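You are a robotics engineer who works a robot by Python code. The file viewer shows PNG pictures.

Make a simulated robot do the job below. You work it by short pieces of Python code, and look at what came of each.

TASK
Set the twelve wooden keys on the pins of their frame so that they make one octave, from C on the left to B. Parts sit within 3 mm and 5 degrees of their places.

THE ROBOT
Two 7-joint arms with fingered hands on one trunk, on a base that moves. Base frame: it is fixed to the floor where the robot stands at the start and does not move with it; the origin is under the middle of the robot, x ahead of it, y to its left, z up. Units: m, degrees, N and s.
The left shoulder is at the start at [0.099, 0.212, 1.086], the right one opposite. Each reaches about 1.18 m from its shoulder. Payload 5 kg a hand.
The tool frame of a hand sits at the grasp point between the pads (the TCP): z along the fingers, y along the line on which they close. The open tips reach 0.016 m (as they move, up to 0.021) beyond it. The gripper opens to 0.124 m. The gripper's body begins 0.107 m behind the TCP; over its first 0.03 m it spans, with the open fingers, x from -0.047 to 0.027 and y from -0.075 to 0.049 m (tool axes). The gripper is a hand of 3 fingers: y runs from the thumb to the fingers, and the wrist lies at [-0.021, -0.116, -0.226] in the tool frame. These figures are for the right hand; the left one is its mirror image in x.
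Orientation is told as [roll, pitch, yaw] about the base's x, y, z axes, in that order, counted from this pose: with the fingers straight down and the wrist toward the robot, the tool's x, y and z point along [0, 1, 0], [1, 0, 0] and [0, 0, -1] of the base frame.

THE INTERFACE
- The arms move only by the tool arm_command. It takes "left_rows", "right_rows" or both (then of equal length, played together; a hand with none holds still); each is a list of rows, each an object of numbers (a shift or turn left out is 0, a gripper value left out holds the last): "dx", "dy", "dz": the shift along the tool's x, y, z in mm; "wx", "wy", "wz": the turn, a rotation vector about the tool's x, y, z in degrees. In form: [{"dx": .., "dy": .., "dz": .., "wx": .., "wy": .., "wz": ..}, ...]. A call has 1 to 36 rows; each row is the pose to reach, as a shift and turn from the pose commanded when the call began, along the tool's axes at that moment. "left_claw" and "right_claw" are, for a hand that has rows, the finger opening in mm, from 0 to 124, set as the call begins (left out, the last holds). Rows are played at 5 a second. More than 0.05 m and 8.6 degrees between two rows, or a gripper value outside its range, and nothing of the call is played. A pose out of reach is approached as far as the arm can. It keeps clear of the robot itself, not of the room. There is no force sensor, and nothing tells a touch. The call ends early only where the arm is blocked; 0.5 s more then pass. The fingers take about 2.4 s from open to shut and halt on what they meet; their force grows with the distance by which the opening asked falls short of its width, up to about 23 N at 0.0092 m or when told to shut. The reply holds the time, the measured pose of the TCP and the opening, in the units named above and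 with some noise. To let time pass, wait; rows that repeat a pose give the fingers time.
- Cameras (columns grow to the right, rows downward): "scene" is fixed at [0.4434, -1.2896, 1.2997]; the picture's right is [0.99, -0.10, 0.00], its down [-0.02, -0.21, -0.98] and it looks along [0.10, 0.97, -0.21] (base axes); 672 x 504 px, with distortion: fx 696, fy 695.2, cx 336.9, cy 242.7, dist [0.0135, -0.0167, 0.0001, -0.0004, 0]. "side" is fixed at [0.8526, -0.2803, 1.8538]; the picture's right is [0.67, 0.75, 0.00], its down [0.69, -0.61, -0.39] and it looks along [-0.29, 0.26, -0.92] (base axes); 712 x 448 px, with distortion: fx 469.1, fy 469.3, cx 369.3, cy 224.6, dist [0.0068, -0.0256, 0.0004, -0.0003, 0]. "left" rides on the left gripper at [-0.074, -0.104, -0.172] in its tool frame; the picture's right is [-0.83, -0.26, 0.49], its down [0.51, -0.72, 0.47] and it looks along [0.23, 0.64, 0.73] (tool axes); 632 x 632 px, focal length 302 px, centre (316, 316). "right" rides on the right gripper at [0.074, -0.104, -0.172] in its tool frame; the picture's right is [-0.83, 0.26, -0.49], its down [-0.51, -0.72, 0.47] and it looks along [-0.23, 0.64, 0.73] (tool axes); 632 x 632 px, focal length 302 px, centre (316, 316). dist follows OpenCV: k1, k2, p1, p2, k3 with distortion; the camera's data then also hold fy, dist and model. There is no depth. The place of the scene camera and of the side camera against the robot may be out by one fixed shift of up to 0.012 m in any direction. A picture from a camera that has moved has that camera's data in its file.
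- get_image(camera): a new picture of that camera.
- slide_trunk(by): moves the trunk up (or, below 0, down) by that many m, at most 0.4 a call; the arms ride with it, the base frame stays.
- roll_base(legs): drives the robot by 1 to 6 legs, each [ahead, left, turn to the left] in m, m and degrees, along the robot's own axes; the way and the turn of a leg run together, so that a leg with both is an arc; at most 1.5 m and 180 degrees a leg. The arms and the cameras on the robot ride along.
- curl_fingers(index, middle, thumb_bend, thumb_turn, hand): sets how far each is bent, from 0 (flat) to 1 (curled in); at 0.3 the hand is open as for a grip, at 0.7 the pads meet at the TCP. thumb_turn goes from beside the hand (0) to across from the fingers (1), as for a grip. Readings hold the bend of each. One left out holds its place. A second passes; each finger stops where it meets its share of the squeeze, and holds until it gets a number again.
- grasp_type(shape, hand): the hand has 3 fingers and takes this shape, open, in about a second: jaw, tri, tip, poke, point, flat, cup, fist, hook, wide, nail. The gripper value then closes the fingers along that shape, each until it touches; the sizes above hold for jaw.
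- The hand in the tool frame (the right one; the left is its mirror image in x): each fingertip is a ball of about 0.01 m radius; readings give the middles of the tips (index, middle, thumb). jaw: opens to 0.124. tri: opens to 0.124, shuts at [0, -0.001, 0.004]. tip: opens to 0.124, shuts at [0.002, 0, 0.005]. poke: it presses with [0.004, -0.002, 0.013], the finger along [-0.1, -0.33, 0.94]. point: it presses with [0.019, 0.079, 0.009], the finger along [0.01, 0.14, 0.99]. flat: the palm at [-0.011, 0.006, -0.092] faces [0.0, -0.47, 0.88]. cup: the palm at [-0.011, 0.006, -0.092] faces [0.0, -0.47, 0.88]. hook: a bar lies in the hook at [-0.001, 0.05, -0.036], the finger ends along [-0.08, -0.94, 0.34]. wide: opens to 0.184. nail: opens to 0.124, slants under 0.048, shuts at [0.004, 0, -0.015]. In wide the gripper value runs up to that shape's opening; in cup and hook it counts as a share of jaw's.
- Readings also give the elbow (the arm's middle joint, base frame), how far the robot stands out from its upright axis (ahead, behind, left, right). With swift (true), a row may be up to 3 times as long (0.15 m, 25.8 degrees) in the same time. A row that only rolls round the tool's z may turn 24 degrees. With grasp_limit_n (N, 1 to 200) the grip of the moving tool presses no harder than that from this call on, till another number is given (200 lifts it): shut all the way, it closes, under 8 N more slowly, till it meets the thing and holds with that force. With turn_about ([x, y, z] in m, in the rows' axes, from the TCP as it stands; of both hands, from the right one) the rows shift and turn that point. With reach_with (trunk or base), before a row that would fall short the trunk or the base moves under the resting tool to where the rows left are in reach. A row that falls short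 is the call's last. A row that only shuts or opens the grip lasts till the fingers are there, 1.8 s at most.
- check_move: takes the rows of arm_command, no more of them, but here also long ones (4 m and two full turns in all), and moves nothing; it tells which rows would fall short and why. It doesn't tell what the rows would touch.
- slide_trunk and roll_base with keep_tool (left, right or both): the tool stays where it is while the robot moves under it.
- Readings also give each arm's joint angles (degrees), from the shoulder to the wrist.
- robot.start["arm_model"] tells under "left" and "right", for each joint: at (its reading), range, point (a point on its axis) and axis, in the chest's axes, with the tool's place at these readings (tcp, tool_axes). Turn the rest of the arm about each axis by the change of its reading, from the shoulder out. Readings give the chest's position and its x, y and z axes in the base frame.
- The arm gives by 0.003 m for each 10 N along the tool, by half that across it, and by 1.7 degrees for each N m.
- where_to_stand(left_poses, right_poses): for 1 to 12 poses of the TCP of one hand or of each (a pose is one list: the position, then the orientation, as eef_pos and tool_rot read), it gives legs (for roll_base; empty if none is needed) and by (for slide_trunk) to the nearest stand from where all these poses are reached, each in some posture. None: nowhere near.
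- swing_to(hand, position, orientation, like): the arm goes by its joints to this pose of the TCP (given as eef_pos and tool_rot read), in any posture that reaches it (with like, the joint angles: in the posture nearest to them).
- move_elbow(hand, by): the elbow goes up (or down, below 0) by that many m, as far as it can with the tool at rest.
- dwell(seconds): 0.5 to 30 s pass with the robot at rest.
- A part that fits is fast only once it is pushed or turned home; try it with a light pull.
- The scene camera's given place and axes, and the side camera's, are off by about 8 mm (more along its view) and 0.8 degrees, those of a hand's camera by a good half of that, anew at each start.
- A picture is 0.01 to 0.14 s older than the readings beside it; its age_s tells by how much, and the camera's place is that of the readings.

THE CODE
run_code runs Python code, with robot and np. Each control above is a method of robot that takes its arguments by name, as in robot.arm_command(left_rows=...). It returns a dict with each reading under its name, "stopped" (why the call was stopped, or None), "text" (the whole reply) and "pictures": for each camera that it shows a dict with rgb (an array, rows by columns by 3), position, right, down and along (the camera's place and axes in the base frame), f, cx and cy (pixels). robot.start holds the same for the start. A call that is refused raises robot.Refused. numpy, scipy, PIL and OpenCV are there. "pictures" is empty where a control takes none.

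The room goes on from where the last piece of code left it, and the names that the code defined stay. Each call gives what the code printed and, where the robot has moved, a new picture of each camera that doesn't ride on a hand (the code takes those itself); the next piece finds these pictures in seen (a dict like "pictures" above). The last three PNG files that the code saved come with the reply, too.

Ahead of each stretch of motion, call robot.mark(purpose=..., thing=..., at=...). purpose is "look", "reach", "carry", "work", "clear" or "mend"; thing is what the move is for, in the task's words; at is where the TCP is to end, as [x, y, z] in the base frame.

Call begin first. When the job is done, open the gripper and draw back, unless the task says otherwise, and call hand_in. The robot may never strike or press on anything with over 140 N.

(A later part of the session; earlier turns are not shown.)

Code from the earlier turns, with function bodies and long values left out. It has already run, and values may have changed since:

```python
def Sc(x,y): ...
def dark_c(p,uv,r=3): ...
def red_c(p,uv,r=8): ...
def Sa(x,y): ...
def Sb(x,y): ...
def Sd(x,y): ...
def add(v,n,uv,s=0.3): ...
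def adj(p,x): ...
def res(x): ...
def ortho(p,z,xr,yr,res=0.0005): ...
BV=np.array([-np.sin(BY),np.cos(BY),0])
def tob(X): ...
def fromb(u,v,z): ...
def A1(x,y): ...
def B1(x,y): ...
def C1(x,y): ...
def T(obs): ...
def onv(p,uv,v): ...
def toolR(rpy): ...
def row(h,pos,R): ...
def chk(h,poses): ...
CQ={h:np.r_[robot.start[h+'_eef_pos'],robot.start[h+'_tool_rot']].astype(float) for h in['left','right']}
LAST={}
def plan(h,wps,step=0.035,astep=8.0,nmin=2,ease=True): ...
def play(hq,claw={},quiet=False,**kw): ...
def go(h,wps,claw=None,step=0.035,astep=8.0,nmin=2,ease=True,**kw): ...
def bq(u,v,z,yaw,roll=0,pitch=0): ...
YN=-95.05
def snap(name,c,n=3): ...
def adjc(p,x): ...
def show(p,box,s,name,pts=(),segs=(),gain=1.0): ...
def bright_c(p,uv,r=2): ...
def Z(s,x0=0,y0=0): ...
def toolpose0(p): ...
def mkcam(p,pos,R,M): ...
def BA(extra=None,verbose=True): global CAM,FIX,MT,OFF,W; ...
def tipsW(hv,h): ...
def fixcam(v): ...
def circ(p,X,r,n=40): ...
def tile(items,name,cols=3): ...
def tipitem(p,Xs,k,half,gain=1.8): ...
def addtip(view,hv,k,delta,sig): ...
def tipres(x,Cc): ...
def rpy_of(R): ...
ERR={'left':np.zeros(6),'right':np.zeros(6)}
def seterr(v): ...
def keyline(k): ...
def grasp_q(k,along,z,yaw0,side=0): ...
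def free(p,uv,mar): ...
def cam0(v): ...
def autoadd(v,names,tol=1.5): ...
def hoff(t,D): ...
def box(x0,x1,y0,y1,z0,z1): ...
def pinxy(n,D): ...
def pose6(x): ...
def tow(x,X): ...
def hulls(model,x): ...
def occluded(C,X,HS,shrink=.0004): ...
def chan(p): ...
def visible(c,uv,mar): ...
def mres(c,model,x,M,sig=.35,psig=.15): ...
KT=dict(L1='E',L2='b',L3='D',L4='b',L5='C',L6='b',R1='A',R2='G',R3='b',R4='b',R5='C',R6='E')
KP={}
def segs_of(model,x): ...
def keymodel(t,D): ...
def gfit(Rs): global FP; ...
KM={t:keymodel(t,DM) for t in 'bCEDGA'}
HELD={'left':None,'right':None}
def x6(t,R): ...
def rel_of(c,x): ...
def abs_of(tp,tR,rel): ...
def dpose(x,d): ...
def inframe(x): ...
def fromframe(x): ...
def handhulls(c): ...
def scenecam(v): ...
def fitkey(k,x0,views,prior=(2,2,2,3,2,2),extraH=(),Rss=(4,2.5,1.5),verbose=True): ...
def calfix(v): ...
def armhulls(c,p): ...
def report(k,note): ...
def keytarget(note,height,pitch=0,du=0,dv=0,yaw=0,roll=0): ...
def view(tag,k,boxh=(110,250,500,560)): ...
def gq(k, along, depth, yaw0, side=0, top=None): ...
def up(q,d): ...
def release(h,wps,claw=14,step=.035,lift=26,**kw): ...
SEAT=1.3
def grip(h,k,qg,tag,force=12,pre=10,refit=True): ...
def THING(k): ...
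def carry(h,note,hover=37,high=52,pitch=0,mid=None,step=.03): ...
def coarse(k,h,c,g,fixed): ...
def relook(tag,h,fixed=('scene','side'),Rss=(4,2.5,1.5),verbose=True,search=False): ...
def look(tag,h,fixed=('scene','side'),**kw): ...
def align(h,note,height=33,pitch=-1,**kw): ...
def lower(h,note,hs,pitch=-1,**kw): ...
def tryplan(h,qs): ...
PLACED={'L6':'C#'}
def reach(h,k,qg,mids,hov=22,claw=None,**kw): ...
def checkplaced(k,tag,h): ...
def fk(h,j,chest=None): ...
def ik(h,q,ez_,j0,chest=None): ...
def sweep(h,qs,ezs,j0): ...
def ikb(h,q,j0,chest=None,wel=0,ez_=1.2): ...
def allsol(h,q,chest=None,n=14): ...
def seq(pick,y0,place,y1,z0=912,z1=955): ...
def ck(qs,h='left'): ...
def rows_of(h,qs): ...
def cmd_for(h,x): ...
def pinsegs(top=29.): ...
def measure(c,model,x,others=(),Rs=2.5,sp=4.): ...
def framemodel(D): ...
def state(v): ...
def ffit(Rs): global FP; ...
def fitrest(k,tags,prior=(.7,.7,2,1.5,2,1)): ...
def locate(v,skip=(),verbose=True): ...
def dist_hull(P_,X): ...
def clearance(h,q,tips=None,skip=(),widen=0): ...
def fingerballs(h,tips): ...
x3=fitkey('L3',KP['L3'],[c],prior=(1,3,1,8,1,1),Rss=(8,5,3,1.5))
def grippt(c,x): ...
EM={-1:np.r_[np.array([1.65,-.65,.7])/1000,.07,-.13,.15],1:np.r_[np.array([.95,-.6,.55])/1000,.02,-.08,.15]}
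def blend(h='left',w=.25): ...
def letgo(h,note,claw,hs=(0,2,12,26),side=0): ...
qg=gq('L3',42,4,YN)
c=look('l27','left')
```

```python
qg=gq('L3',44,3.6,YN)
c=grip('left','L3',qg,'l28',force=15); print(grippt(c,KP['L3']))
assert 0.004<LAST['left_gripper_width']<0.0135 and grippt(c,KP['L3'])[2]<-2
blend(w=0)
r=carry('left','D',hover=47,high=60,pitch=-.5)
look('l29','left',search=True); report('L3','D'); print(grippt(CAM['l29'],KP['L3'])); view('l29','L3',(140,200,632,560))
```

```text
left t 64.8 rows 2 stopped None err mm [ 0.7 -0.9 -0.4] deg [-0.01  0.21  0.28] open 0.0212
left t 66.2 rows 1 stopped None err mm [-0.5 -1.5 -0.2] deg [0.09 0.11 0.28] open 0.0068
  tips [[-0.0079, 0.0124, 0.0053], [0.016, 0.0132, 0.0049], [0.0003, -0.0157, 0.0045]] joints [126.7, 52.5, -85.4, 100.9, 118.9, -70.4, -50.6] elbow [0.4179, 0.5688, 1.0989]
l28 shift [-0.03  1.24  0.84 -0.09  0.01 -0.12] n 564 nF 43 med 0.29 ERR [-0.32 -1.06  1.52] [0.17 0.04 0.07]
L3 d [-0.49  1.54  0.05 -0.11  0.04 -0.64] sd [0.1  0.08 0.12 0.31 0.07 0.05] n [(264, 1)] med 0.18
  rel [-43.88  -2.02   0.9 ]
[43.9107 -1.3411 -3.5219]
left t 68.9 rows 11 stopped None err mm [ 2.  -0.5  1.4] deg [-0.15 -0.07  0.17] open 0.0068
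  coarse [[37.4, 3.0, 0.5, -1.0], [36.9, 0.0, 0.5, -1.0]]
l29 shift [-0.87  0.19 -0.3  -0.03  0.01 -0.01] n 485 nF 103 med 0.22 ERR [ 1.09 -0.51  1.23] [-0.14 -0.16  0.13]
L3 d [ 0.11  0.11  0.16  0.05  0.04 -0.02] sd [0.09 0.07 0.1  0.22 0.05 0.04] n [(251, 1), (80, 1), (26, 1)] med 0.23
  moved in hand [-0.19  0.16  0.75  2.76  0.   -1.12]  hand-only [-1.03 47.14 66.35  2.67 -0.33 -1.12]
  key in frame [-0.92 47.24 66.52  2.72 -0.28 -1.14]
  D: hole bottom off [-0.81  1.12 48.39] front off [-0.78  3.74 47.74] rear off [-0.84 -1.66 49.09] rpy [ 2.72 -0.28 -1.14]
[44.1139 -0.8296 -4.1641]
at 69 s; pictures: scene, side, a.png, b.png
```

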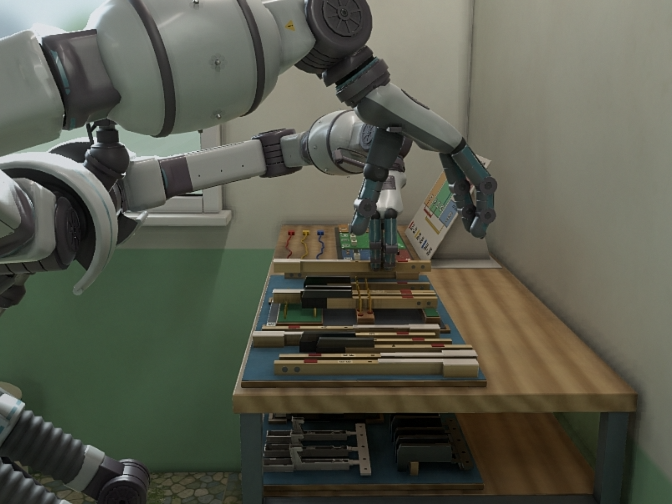

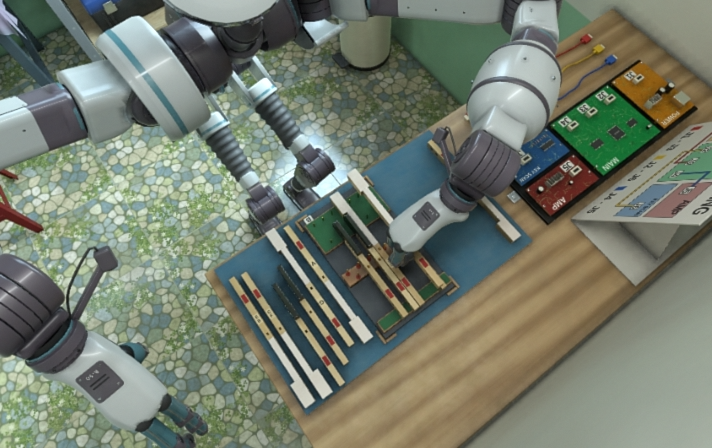

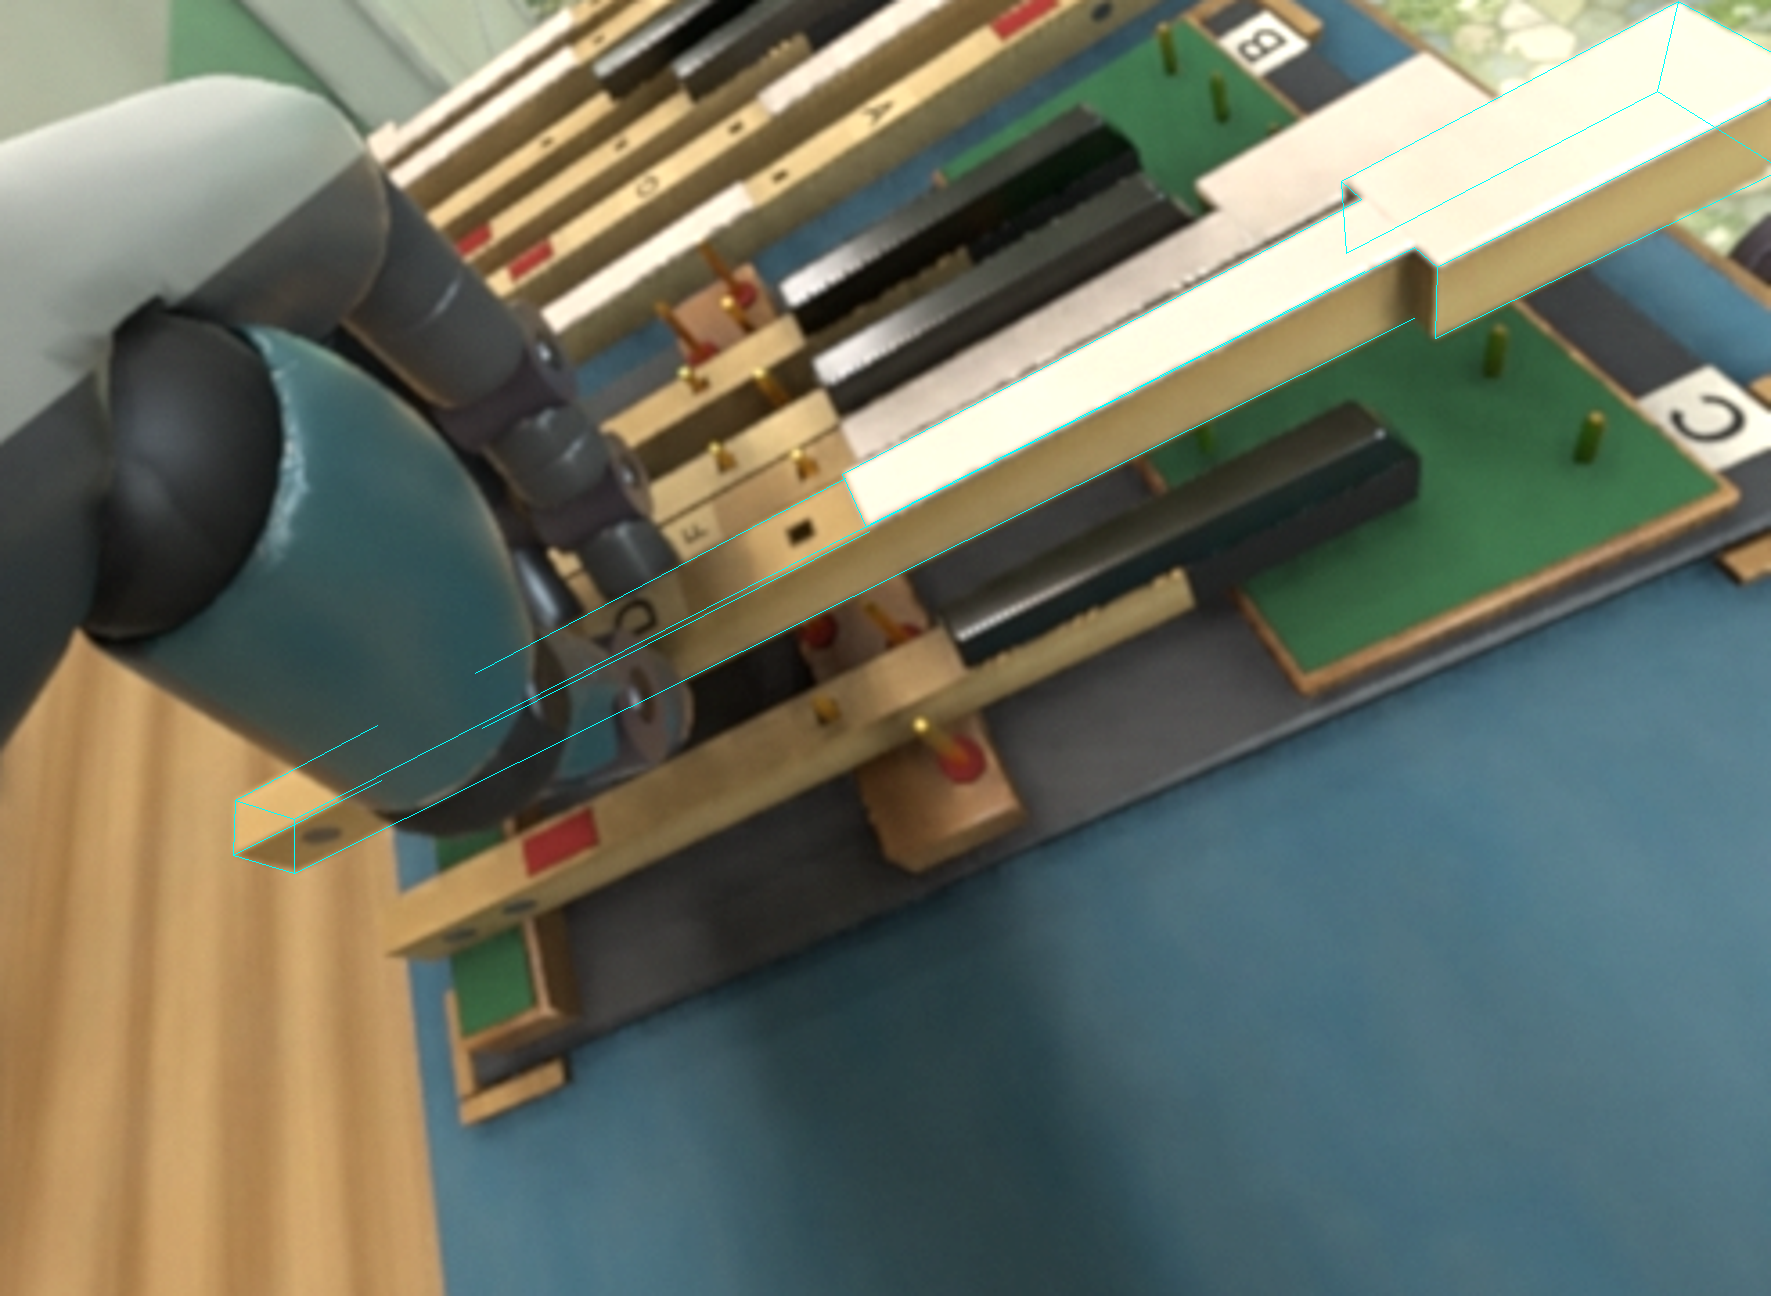

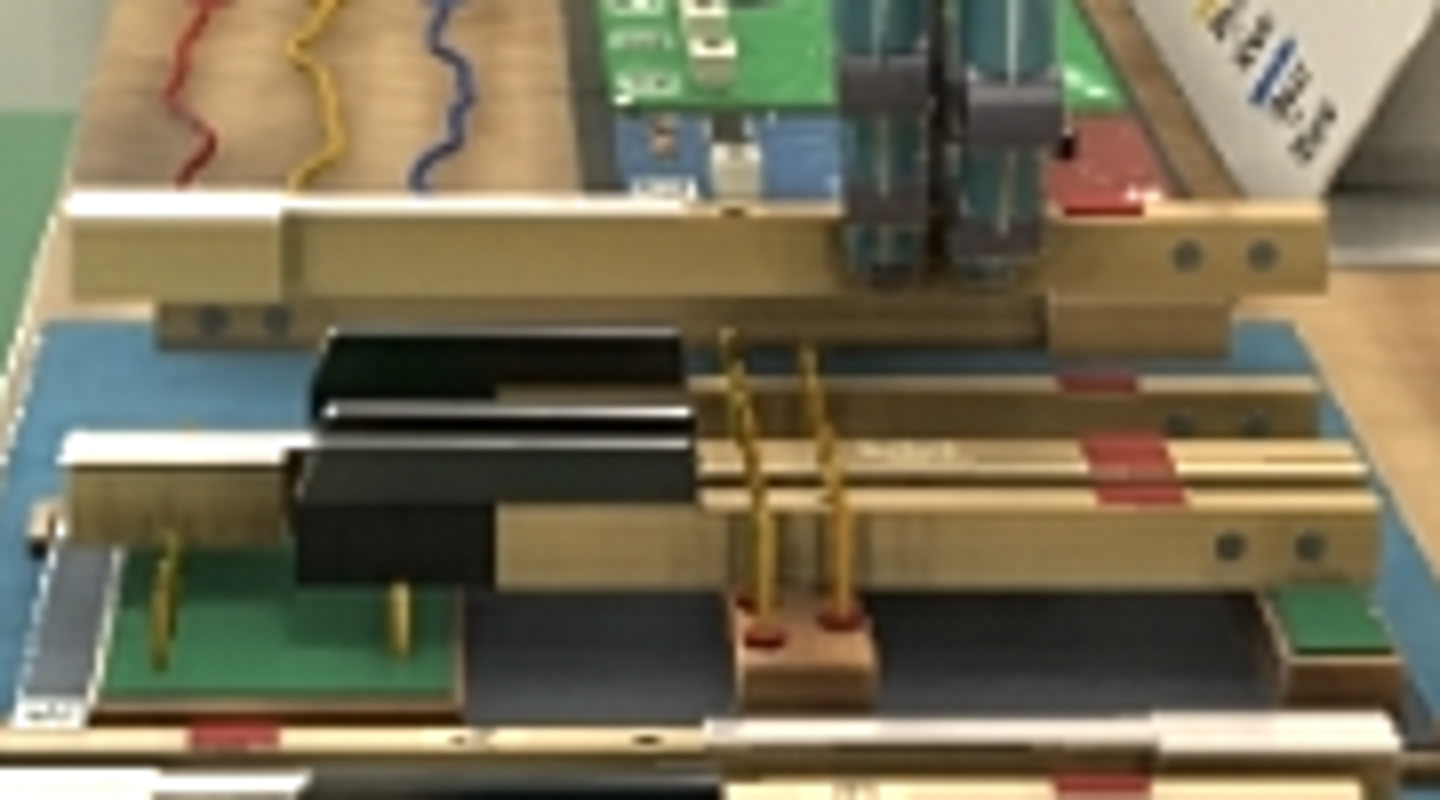

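```python
def blend(h='left',w=.25,u=None):
    u=tob(CQ[h][:3])[0][0] if u is None else u
    m=np.r_[np.array([np.clip(1.4-.01*u,.7,1.9),-.6,.75])/1000,.03,-.1,.15]; ERR[h]=ERR[h]*w+m*(1-w)
blend(w=.3)
lower('left','D',(43,37,33,30.5,28,24.5,21),pitch=(-.8,-1.2,-1.5,-1.5,-1.5,-1.7,-2),du=.2)
look('l30','left'); report('L3','D'); print(grippt(CAM['l30'],KP['L3']))
for hh in(16,15,14):
    q=cmd_for('left',keytarget('D',hh,-4.5,du=.6))+ERR['left']; print(hh,clearance('left',q),clearance('left',q,widen=10))
```

```text
left t 70.7 rows 7 stopped None err mm [2.4 0.7 1. ] deg [-0.15 -0.06  0.43] open 0.0063
l30 shift [-0.37  0.27 -0.48 -0.06 -0.    0.01] n 479 nF 79 med 0.2 ERR [1.86 0.35 0.12] [-0.17 -0.15  0.36]
L3 d [ 0.4  -0.8  -1.23  0.12 -0.45  0.28] sd [0.11 0.07 0.1  0.27 0.05 0.04] n [(215, 1), (64, 1), (27, 1)] med 0.37
  moved in hand [-0.1  -1.23 -0.8   0.16 -1.03  1.23]  hand-only [-0.22 47.37 38.89 -0.03 -2.44  1.17]
  key in frame [ 0.24 46.58 37.67  0.08 -2.89  1.44]
  D: hole bottom off [ 1.16 -0.36 19.54] front off [ 1.37 -3.7  12.86] rear off [ 0.94  3.17 26.6 ] rpy [ 0.08 -2.89  1.44]
[44.1439 -0.5631 -4.1623]
16 {('thumb', 'C#'): np.float64(0.3)} {('thumb', 'C#'): np.float64(2.4)}
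15 {('thumb', 'C#'): np.float64(-0.7)} {('thumb', 'C#'): np.float64(1.4)}
14 {('thumb', 'C#'): np.float64(-1.7)} {('thumb', 'C#'): np.float64(0.4)}
at 71 s; pictures: scene, side
```

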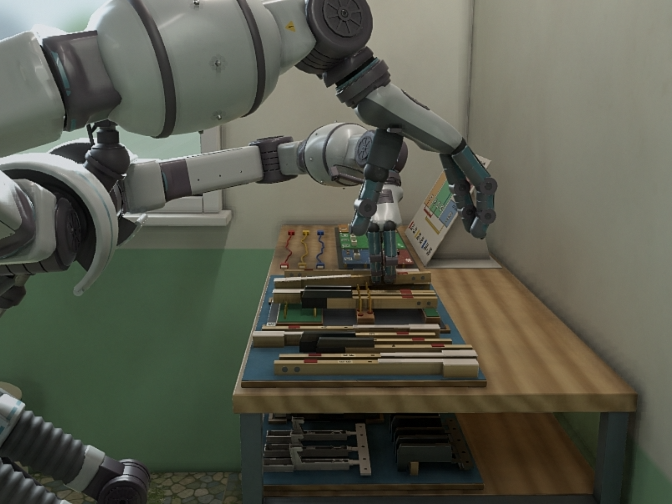

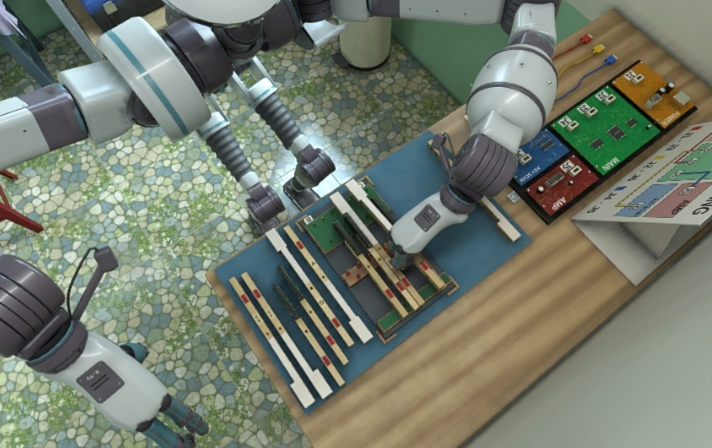

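```python
relook('l30','left',search=True); report('L3','D'); view('l30','L3',(140,200,632,560))
```

```text
coarse [[38.1, 0.0, 0.0, 0.0], [37.7, 3.0, 0.0, 0.0]]
l30 shift [-0.37  0.27 -0.48 -0.06 -0.    0.01] n 479 nF 79 med 0.2 ERR [1.86 0.35 0.12] [-0.17 -0.15  0.36]
L3 d [ 0.05  0.15  0.21  0.21  0.01 -0.  ] sd [0.11 0.07 0.1  0.27 0.05 0.04] n [(215, 1), (64, 1), (27, 1)] med 0.37
  moved in hand [ 0. -0. -0. -0.  0. -0.]  hand-only [ 0.21 46.43 37.45 -0.13 -2.9   1.45]
  key in frame [ 0.25 46.58 37.67  0.08 -2.89  1.44]
  D: hole bottom off [ 1.16 -0.36 19.54] front off [ 1.37 -3.7  12.86] rear off [ 0.94  3.16 26.59] rpy [ 0.08 -2.89  1.44]
at 71 s; pictures: a.png, b.png
```

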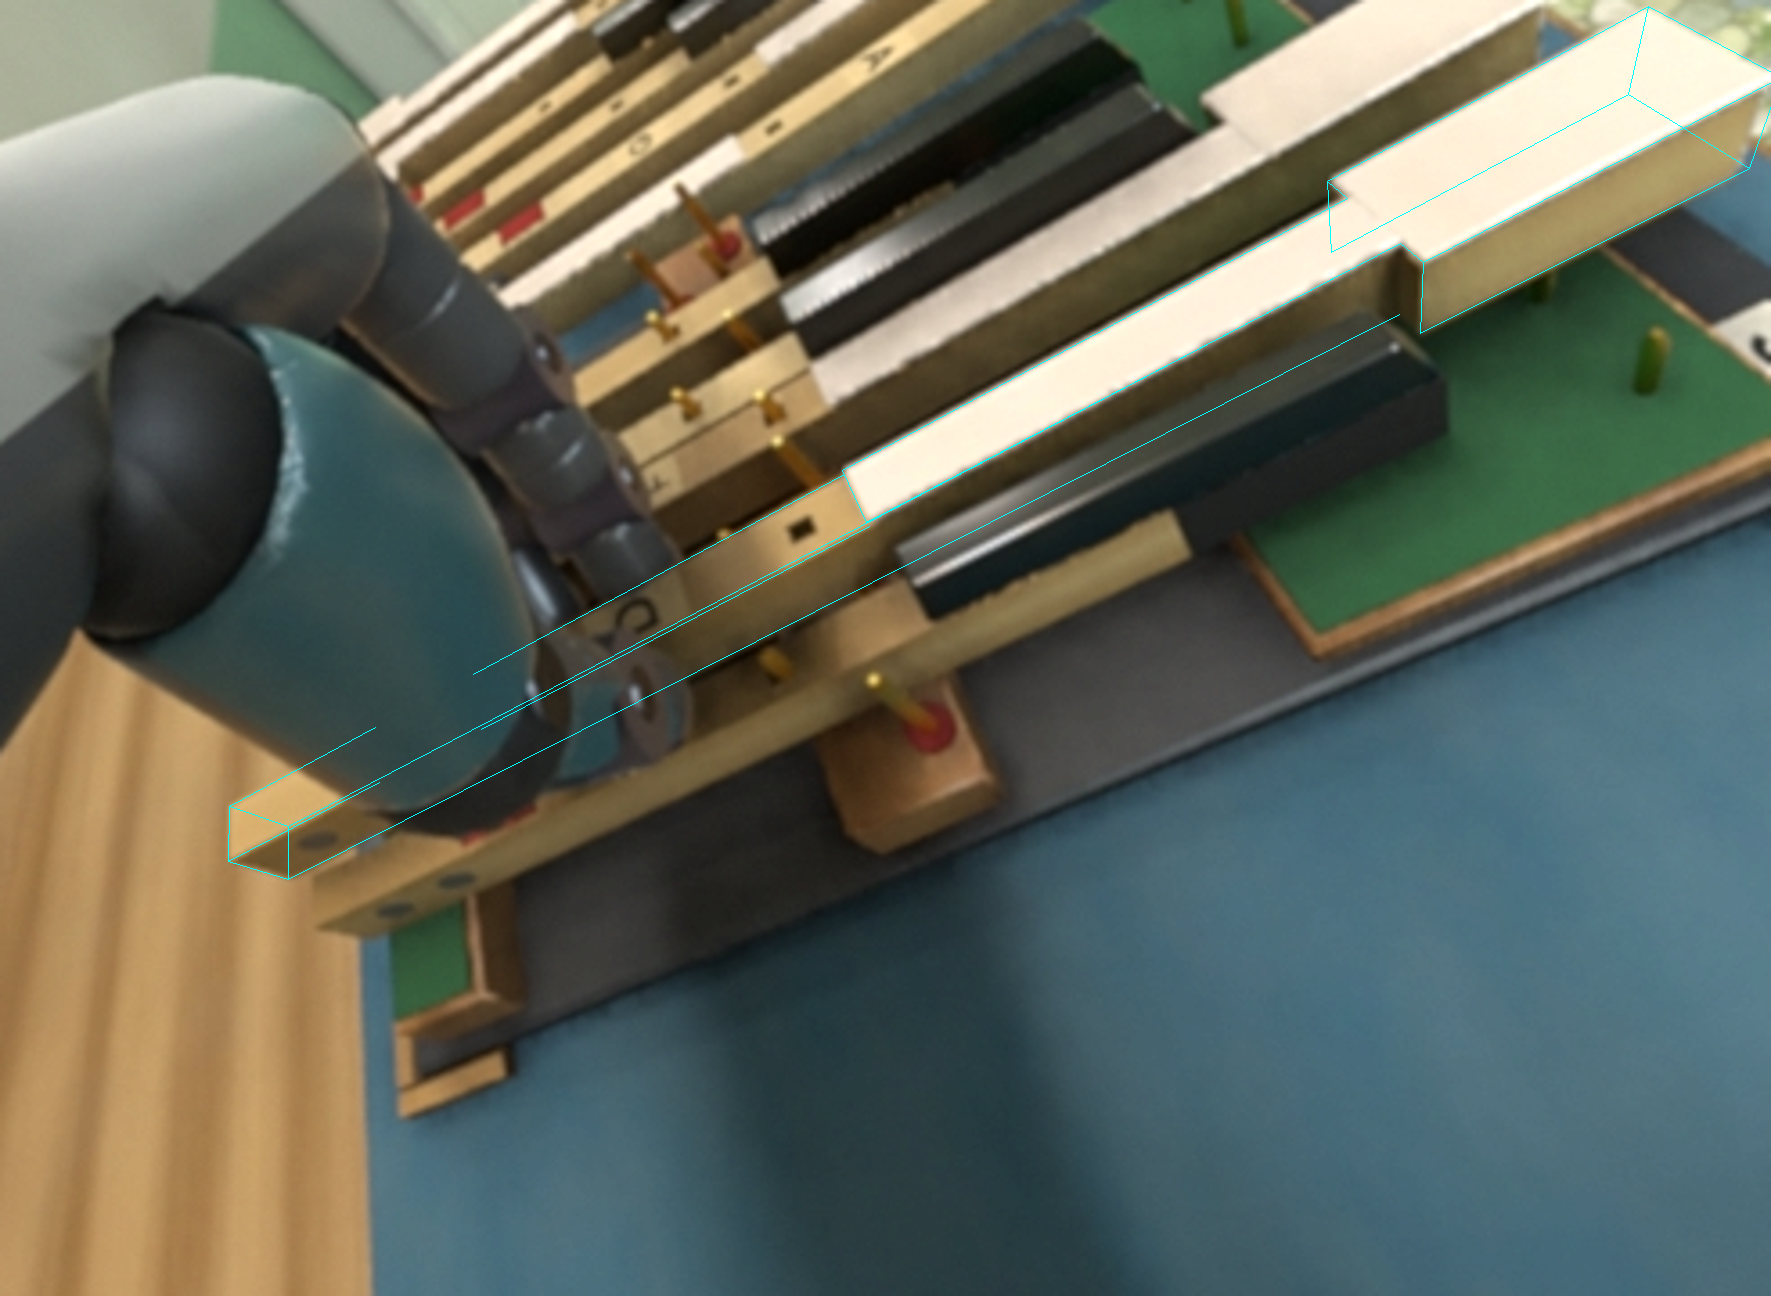

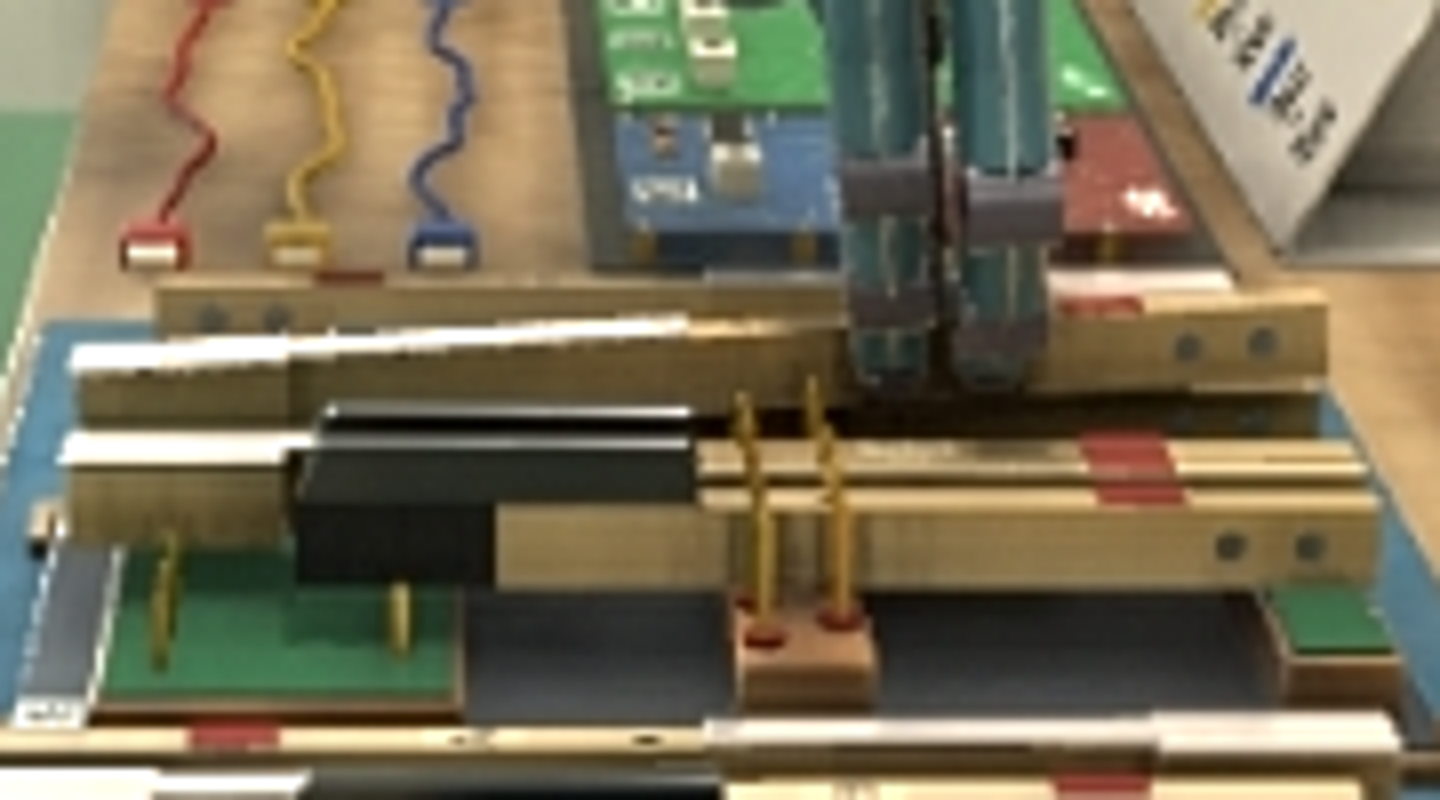

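```python
blend(w=.4)
lower('left','D',(19,18.3),pitch=(-3.2,-3.5),du=.7)
look('l31','left',search=True); report('L3','D')
```

```text
left t 71.3 rows 2 stopped None err mm [ 3.1 -1.   1.1] deg [-0.04 -0.04  0.18] open 0.0063
  coarse [[38.3, 3.0, 0.0, 0.0], [38.3, 0.0, 0.0, 0.0]]
l31 shift [-0.88  0.75 -0.22 -0.09  0.01  0.01] n 452 nF 78 med 0.24 ERR [ 1.52 -0.92  0.78] [-0.07 -0.08  0.15]
L3 d [-0.02  0.2   0.28  0.17 -0.06  0.05] sd [0.14 0.07 0.1  0.27 0.05 0.04] n [(214, 0), (64, 1), (24, 1)] med 0.38
  moved in hand [0.09 0.09 0.13 0.04 0.   0.  ]  hand-only [-0.06 46.27 36.57 -0.09 -3.41 -0.14]
  key in frame [-0.09 46.47 36.85  0.07 -3.47 -0.09]
  D: hole bottom off [ 1.01 -0.5  18.73] front off [ 1.25 -0.29 10.7 ] rear off [ 0.75 -0.72 27.2 ] rpy [ 0.07 -3.47 -0.09]
at 71 s; pictures: scene, side
```

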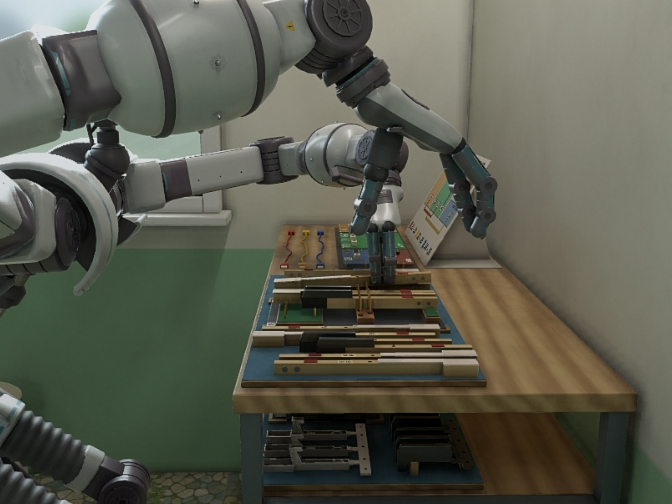

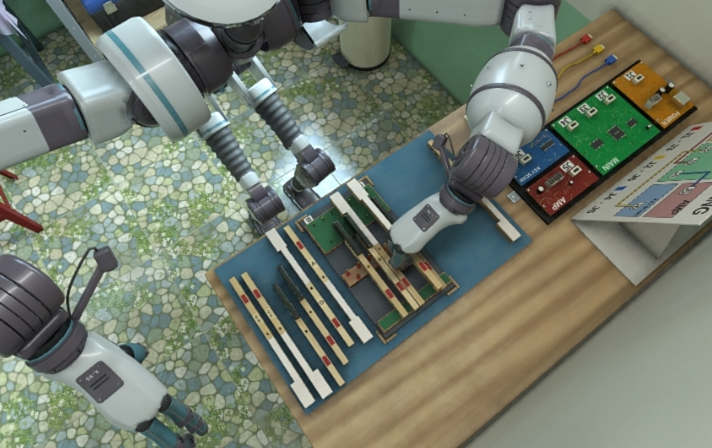

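```python
blend(w=.5)
lower('left','D',(17.3,16,15.2),pitch=(-4.1,-4.6,-4.9),du=.8,dv=-.1)
look('l32','left'); report('L3','D')
```

```text
left t 72.2 rows 3 stopped None err mm [ 1.2 -1.2 -0.1] deg [-0.12  0.14  0.06] open 0.0063
l32 shift [-0.24 -0.49  0.36 -0.14  0.12  0.02] n 447 nF 77 med 0.24 ERR [ 0.64 -0.82  0.43] [-0.17 -0.03  0.05]
L3 d [-0.12  0.25  0.35  0.24 -0.2   0.14] sd [0.14 0.08 0.1  0.29 0.06 0.04] n [(190, 0), (64, 1), (25, 1)] med 0.43
  moved in hand [0.06 0.11 0.45 0.24 0.18 0.04]  hand-only [-1.19 46.73 33.18  0.07 -4.37 -0.21]
  key in frame [-1.34 46.97 33.51  0.3  -4.57 -0.07]
  D: hole bottom off [ 0.11  0.08 15.42] front off [0.53 0.24 4.85] rear off [-0.34 -0.1  26.58] rpy [ 0.3  -4.57 -0.07]
at 72 s; pictures: scene, side
```

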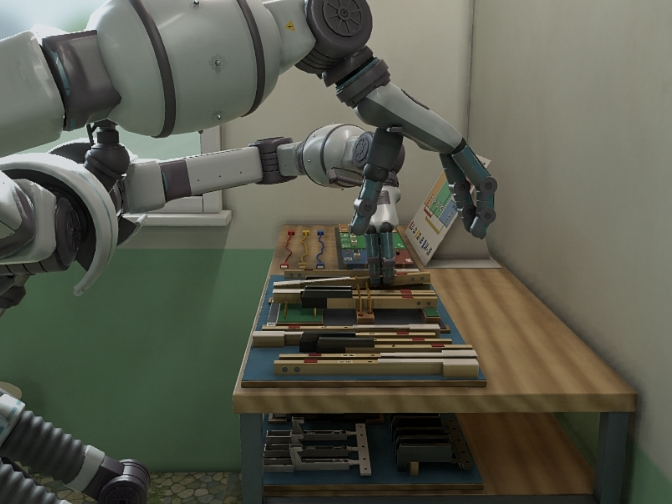

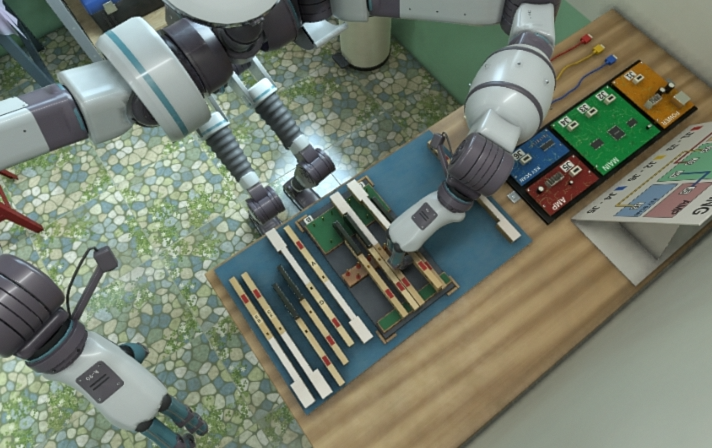

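```python
def fingerballs(h,tips):
    B=[]
    for nm,t,sl,r_,sg,nails in zip(['index','middle','thumb'],tips,[38,52,20],[9,9.3,10.5],[1,1,-1],[[(1,10),(4.5,8.2)],[(0,10),(4,9)],[(2.2,11.6),(5.5,8.8),(8.5,5.8)]]):
        t=np.array(t)*1000; d=np.array([0,sg*np.sin(np.radians(sl)),-np.cos(np.radians(sl))])
        for s in(0,5,10,15): B.append((nm,t+d*s,r_))
        B.append((nm,t+d*21,r_+1.2))
        for a,b in nails:
            for dx in(-4,0,4): B.append((nm,t+np.array([dx,sg*a,b]),1.2))
    return B
letgo('left','D',17,hs=(.8,3,12,24))
qg=gq('R4',-54,3.8,YN,.8); blend(w=0,u=0)
r=reach('left','R4',qg,[bq(25,-20,985,YN),bq(0,-150,975,YN)],claw=12.5)
c=look('l33','left'); fitrest('L3',['l33'])
show(scenecam('l33scene'),(255,235,475,365),6.5,'b.png',gain=1.6); show(c,(60,200,632,632),2.6,'a.png',segs=segs_of(KM['b'],KP['R4'])+segs_of(KM['b'],KP['R3']),gain=1.5)
print(clearance('left',qg))
```

```text
left t 74.5 rows 4 stopped None err mm [ 2.1 -0.2  1.2] deg [-0.12  0.14  0.06] open 0.0178
left t 77.2 rows 10 stopped None err mm [ 2.2 -1.1  2.2] deg [0.13 0.   0.34] open 0.0136
  tips [[-0.0092, 0.0162, 0.0051], [0.0154, 0.0159, 0.005], [-0.0007, -0.0167, 0.0042]] joints [136.3, 13.3, -91.3, 99.8, 106.4, -53.0, -10.7] elbow [0.5635, 0.2873, 1.173]
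l33 shift [ 0.27 -0.25  0.28  0.   -0.01  0.04] n 782 nF 47 med 0.23 ERR [ 2.23 -1.87  2.33] [0.13 0.03 0.27]
L3 d [ 0.23 -0.47  0.38  0.94  0.1  -0.02] sd [0.29 0.59 0.26 1.   0.14 0.37] n [(0, 0), (33, 1), (16, 1)] med 0.34
  D: hole bottom off [ 0.2  -0.17  1.69] front off [ 0.2  -0.12  1.92] rear off [ 0.2  -0.23  1.43] rpy [ 0.94  0.1  -0.02]
{('index', 'R4'): np.float64(3.0), ('middle', 'R4'): np.float64(2.4), ('thumb', 'R3'): np.float64(-3.1), ('thumb', 'R4'): np.float64(0.6)}
at 77 s; pictures: scene, side, b.png, a.png
```

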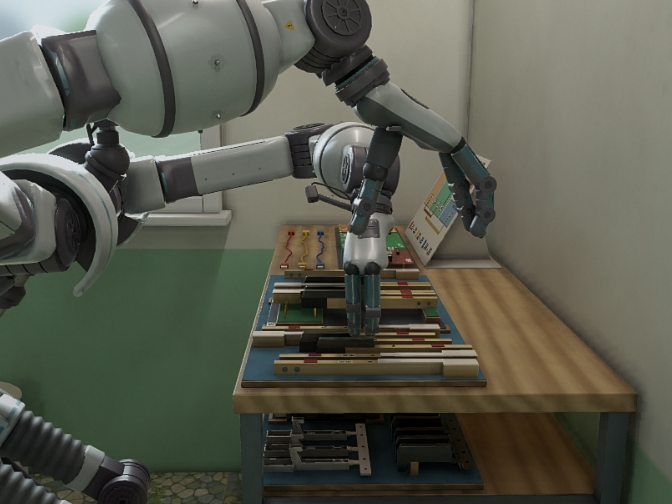

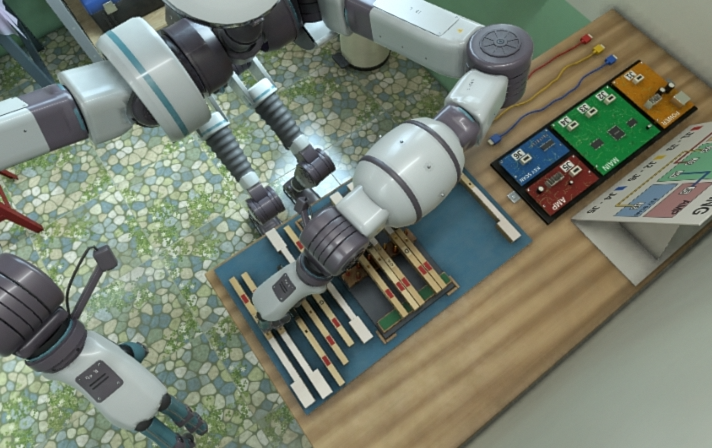

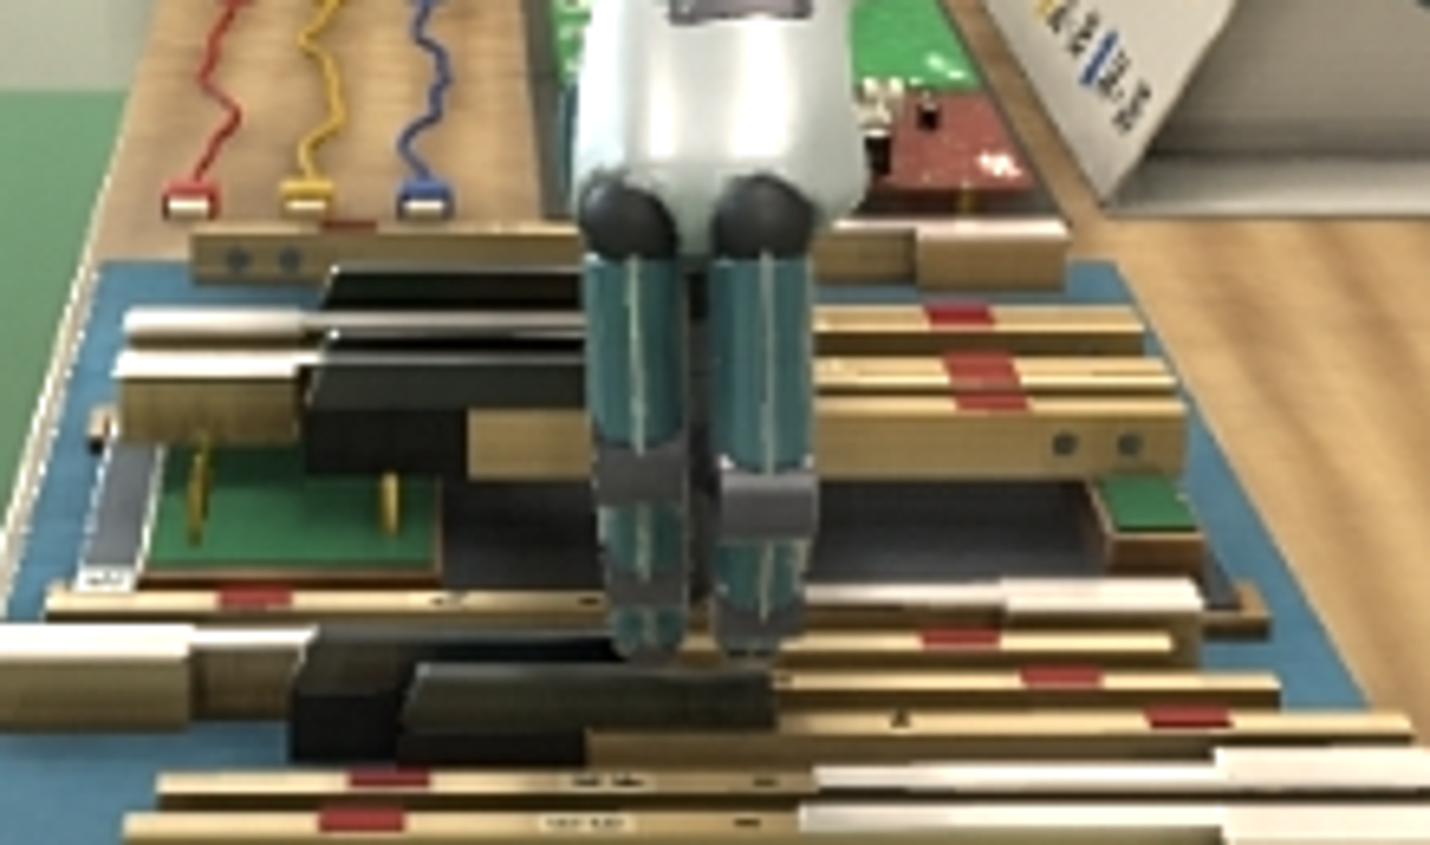

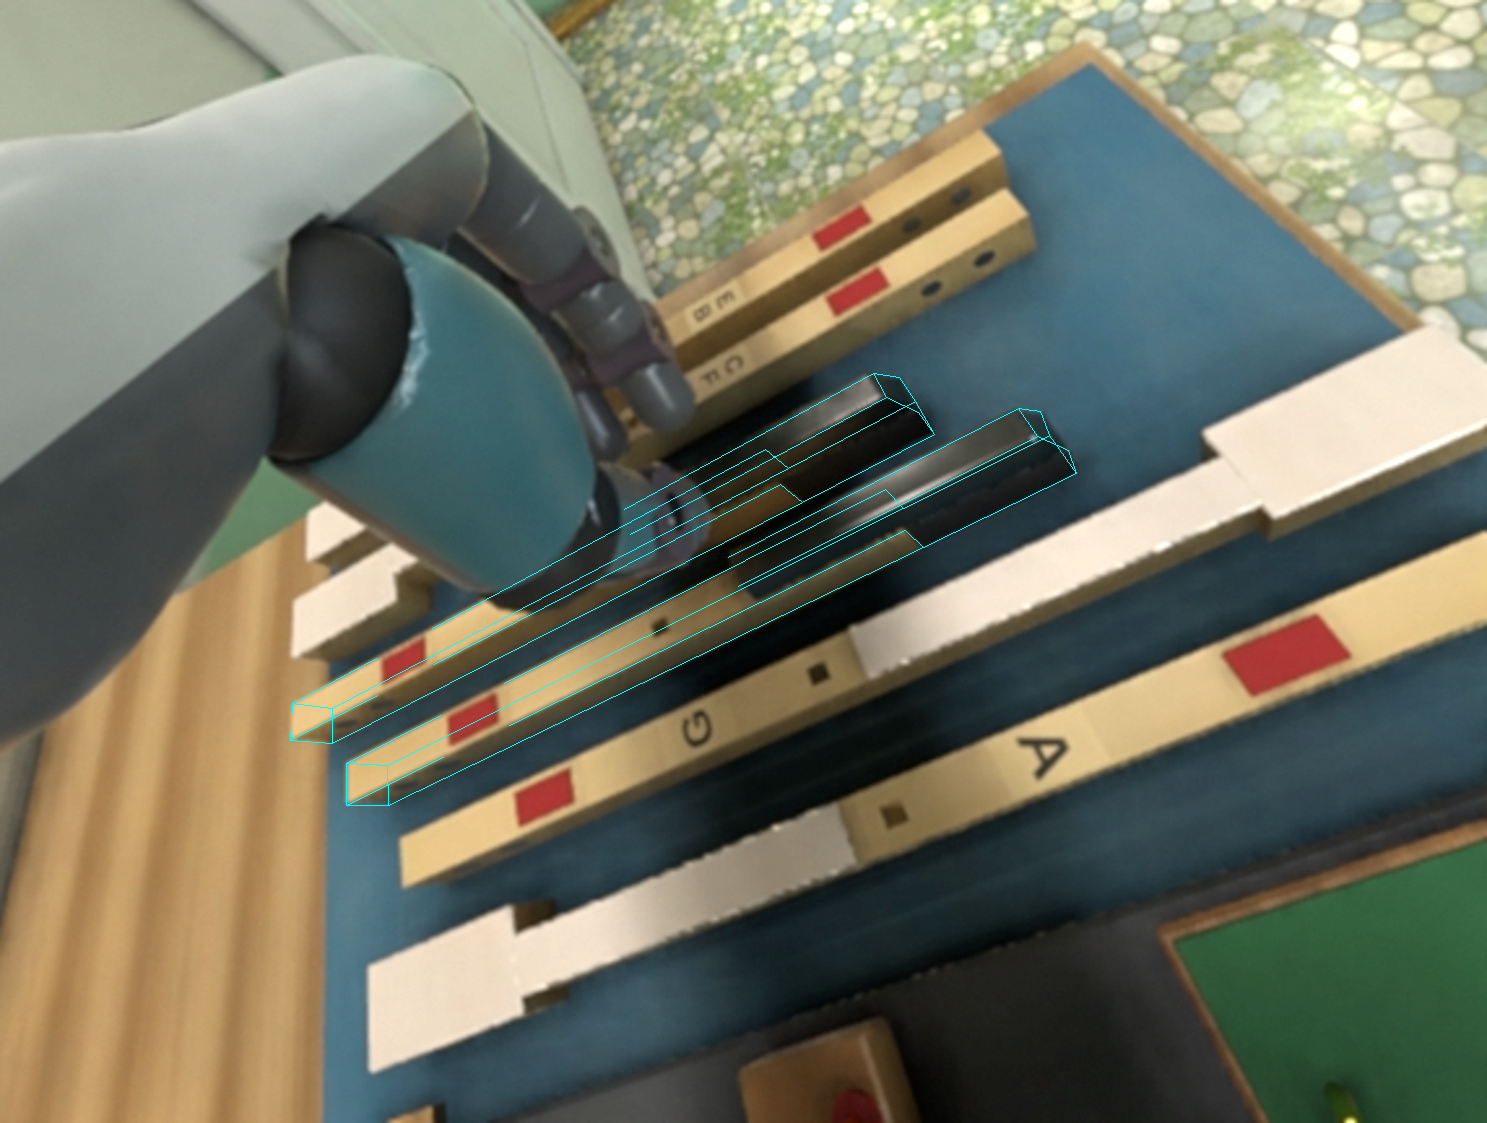

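```python
import inspect
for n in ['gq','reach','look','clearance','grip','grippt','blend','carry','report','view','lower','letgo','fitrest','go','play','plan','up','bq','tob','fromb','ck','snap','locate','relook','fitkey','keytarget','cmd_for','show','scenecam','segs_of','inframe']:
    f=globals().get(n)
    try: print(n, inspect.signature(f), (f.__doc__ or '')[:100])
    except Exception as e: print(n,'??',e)
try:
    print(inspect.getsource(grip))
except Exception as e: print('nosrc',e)
print(THING)
for k in KP: print(k,np.round(KP[k],2),KT.get(k))
print(PLACED)
for al in (-54,-51,-48,-57,-60):
  for d in (3.8,3.0):
    q=gq('R4',al,d,YN,.8)
    print(al,d,np.round(q,2)); print(clearance('left',q))
```

```text
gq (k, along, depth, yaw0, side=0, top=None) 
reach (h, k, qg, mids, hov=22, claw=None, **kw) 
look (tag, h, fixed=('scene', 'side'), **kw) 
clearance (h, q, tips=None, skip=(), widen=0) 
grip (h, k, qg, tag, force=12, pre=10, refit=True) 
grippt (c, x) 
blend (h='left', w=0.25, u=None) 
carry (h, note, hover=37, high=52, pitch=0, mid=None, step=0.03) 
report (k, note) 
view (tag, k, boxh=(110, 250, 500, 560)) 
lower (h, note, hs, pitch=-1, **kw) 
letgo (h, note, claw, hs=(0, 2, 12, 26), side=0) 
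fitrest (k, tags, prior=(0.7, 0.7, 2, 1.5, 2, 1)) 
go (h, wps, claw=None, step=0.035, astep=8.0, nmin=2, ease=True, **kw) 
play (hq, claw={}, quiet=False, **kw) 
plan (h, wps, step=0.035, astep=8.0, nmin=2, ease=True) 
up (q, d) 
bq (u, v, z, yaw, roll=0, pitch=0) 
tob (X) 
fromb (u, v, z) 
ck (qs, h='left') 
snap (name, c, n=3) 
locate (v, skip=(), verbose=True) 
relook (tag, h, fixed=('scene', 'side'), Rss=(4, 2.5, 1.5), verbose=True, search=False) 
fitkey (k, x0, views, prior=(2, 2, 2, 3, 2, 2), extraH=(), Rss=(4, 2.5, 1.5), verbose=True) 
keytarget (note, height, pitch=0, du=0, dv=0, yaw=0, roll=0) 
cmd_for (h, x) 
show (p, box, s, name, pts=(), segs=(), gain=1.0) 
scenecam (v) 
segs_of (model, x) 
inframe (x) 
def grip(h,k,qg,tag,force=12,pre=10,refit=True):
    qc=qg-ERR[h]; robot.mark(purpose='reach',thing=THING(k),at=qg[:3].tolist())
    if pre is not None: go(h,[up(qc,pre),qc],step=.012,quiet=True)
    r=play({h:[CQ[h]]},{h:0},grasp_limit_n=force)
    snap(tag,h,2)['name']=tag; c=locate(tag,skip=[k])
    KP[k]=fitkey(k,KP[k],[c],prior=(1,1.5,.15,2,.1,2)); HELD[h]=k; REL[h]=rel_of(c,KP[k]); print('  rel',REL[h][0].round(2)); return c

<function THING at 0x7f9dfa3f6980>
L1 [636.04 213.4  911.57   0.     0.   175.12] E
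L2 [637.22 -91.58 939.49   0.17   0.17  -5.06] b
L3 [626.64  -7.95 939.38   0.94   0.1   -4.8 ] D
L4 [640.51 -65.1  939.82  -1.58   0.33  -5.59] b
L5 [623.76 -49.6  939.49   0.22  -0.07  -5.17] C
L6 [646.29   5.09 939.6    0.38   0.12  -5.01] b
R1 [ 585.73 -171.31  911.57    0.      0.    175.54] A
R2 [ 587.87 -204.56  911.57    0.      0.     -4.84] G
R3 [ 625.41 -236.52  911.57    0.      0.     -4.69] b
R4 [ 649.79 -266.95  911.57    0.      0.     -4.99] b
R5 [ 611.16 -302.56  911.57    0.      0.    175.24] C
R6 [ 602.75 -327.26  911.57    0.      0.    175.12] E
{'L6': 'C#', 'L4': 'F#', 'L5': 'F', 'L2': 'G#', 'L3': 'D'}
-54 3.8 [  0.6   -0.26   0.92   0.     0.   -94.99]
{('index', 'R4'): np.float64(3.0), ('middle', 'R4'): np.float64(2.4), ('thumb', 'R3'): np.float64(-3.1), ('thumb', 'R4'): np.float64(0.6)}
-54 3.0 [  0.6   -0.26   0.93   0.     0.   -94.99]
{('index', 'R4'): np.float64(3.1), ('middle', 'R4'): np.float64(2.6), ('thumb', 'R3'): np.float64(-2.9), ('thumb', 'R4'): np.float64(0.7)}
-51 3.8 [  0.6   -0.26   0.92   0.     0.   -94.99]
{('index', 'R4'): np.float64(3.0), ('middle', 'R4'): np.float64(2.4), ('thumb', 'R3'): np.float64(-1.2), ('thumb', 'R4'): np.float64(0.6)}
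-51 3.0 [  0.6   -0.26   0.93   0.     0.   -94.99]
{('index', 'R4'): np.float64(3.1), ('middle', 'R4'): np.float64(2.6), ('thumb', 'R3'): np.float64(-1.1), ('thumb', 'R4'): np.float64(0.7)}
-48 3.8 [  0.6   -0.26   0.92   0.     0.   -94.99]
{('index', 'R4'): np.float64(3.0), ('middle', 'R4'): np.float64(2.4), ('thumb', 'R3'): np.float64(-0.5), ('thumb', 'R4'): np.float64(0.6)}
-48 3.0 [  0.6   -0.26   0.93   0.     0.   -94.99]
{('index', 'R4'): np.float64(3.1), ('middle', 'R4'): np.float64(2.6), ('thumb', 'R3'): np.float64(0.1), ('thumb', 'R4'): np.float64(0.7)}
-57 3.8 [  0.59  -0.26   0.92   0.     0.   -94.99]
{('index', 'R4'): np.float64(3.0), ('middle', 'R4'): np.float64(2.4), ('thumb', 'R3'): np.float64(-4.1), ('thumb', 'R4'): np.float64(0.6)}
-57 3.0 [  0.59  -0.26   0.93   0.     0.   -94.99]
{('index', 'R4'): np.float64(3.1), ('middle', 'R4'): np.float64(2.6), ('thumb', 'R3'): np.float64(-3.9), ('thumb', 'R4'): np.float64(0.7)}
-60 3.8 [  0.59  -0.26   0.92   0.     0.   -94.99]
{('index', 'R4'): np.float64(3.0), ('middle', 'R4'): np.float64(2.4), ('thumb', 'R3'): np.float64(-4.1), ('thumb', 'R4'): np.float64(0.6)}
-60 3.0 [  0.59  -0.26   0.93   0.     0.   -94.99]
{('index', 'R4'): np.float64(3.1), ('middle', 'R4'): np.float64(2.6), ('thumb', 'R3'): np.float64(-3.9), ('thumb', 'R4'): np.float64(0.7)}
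at 77 s; pictures: none, as the robot has not moved
```

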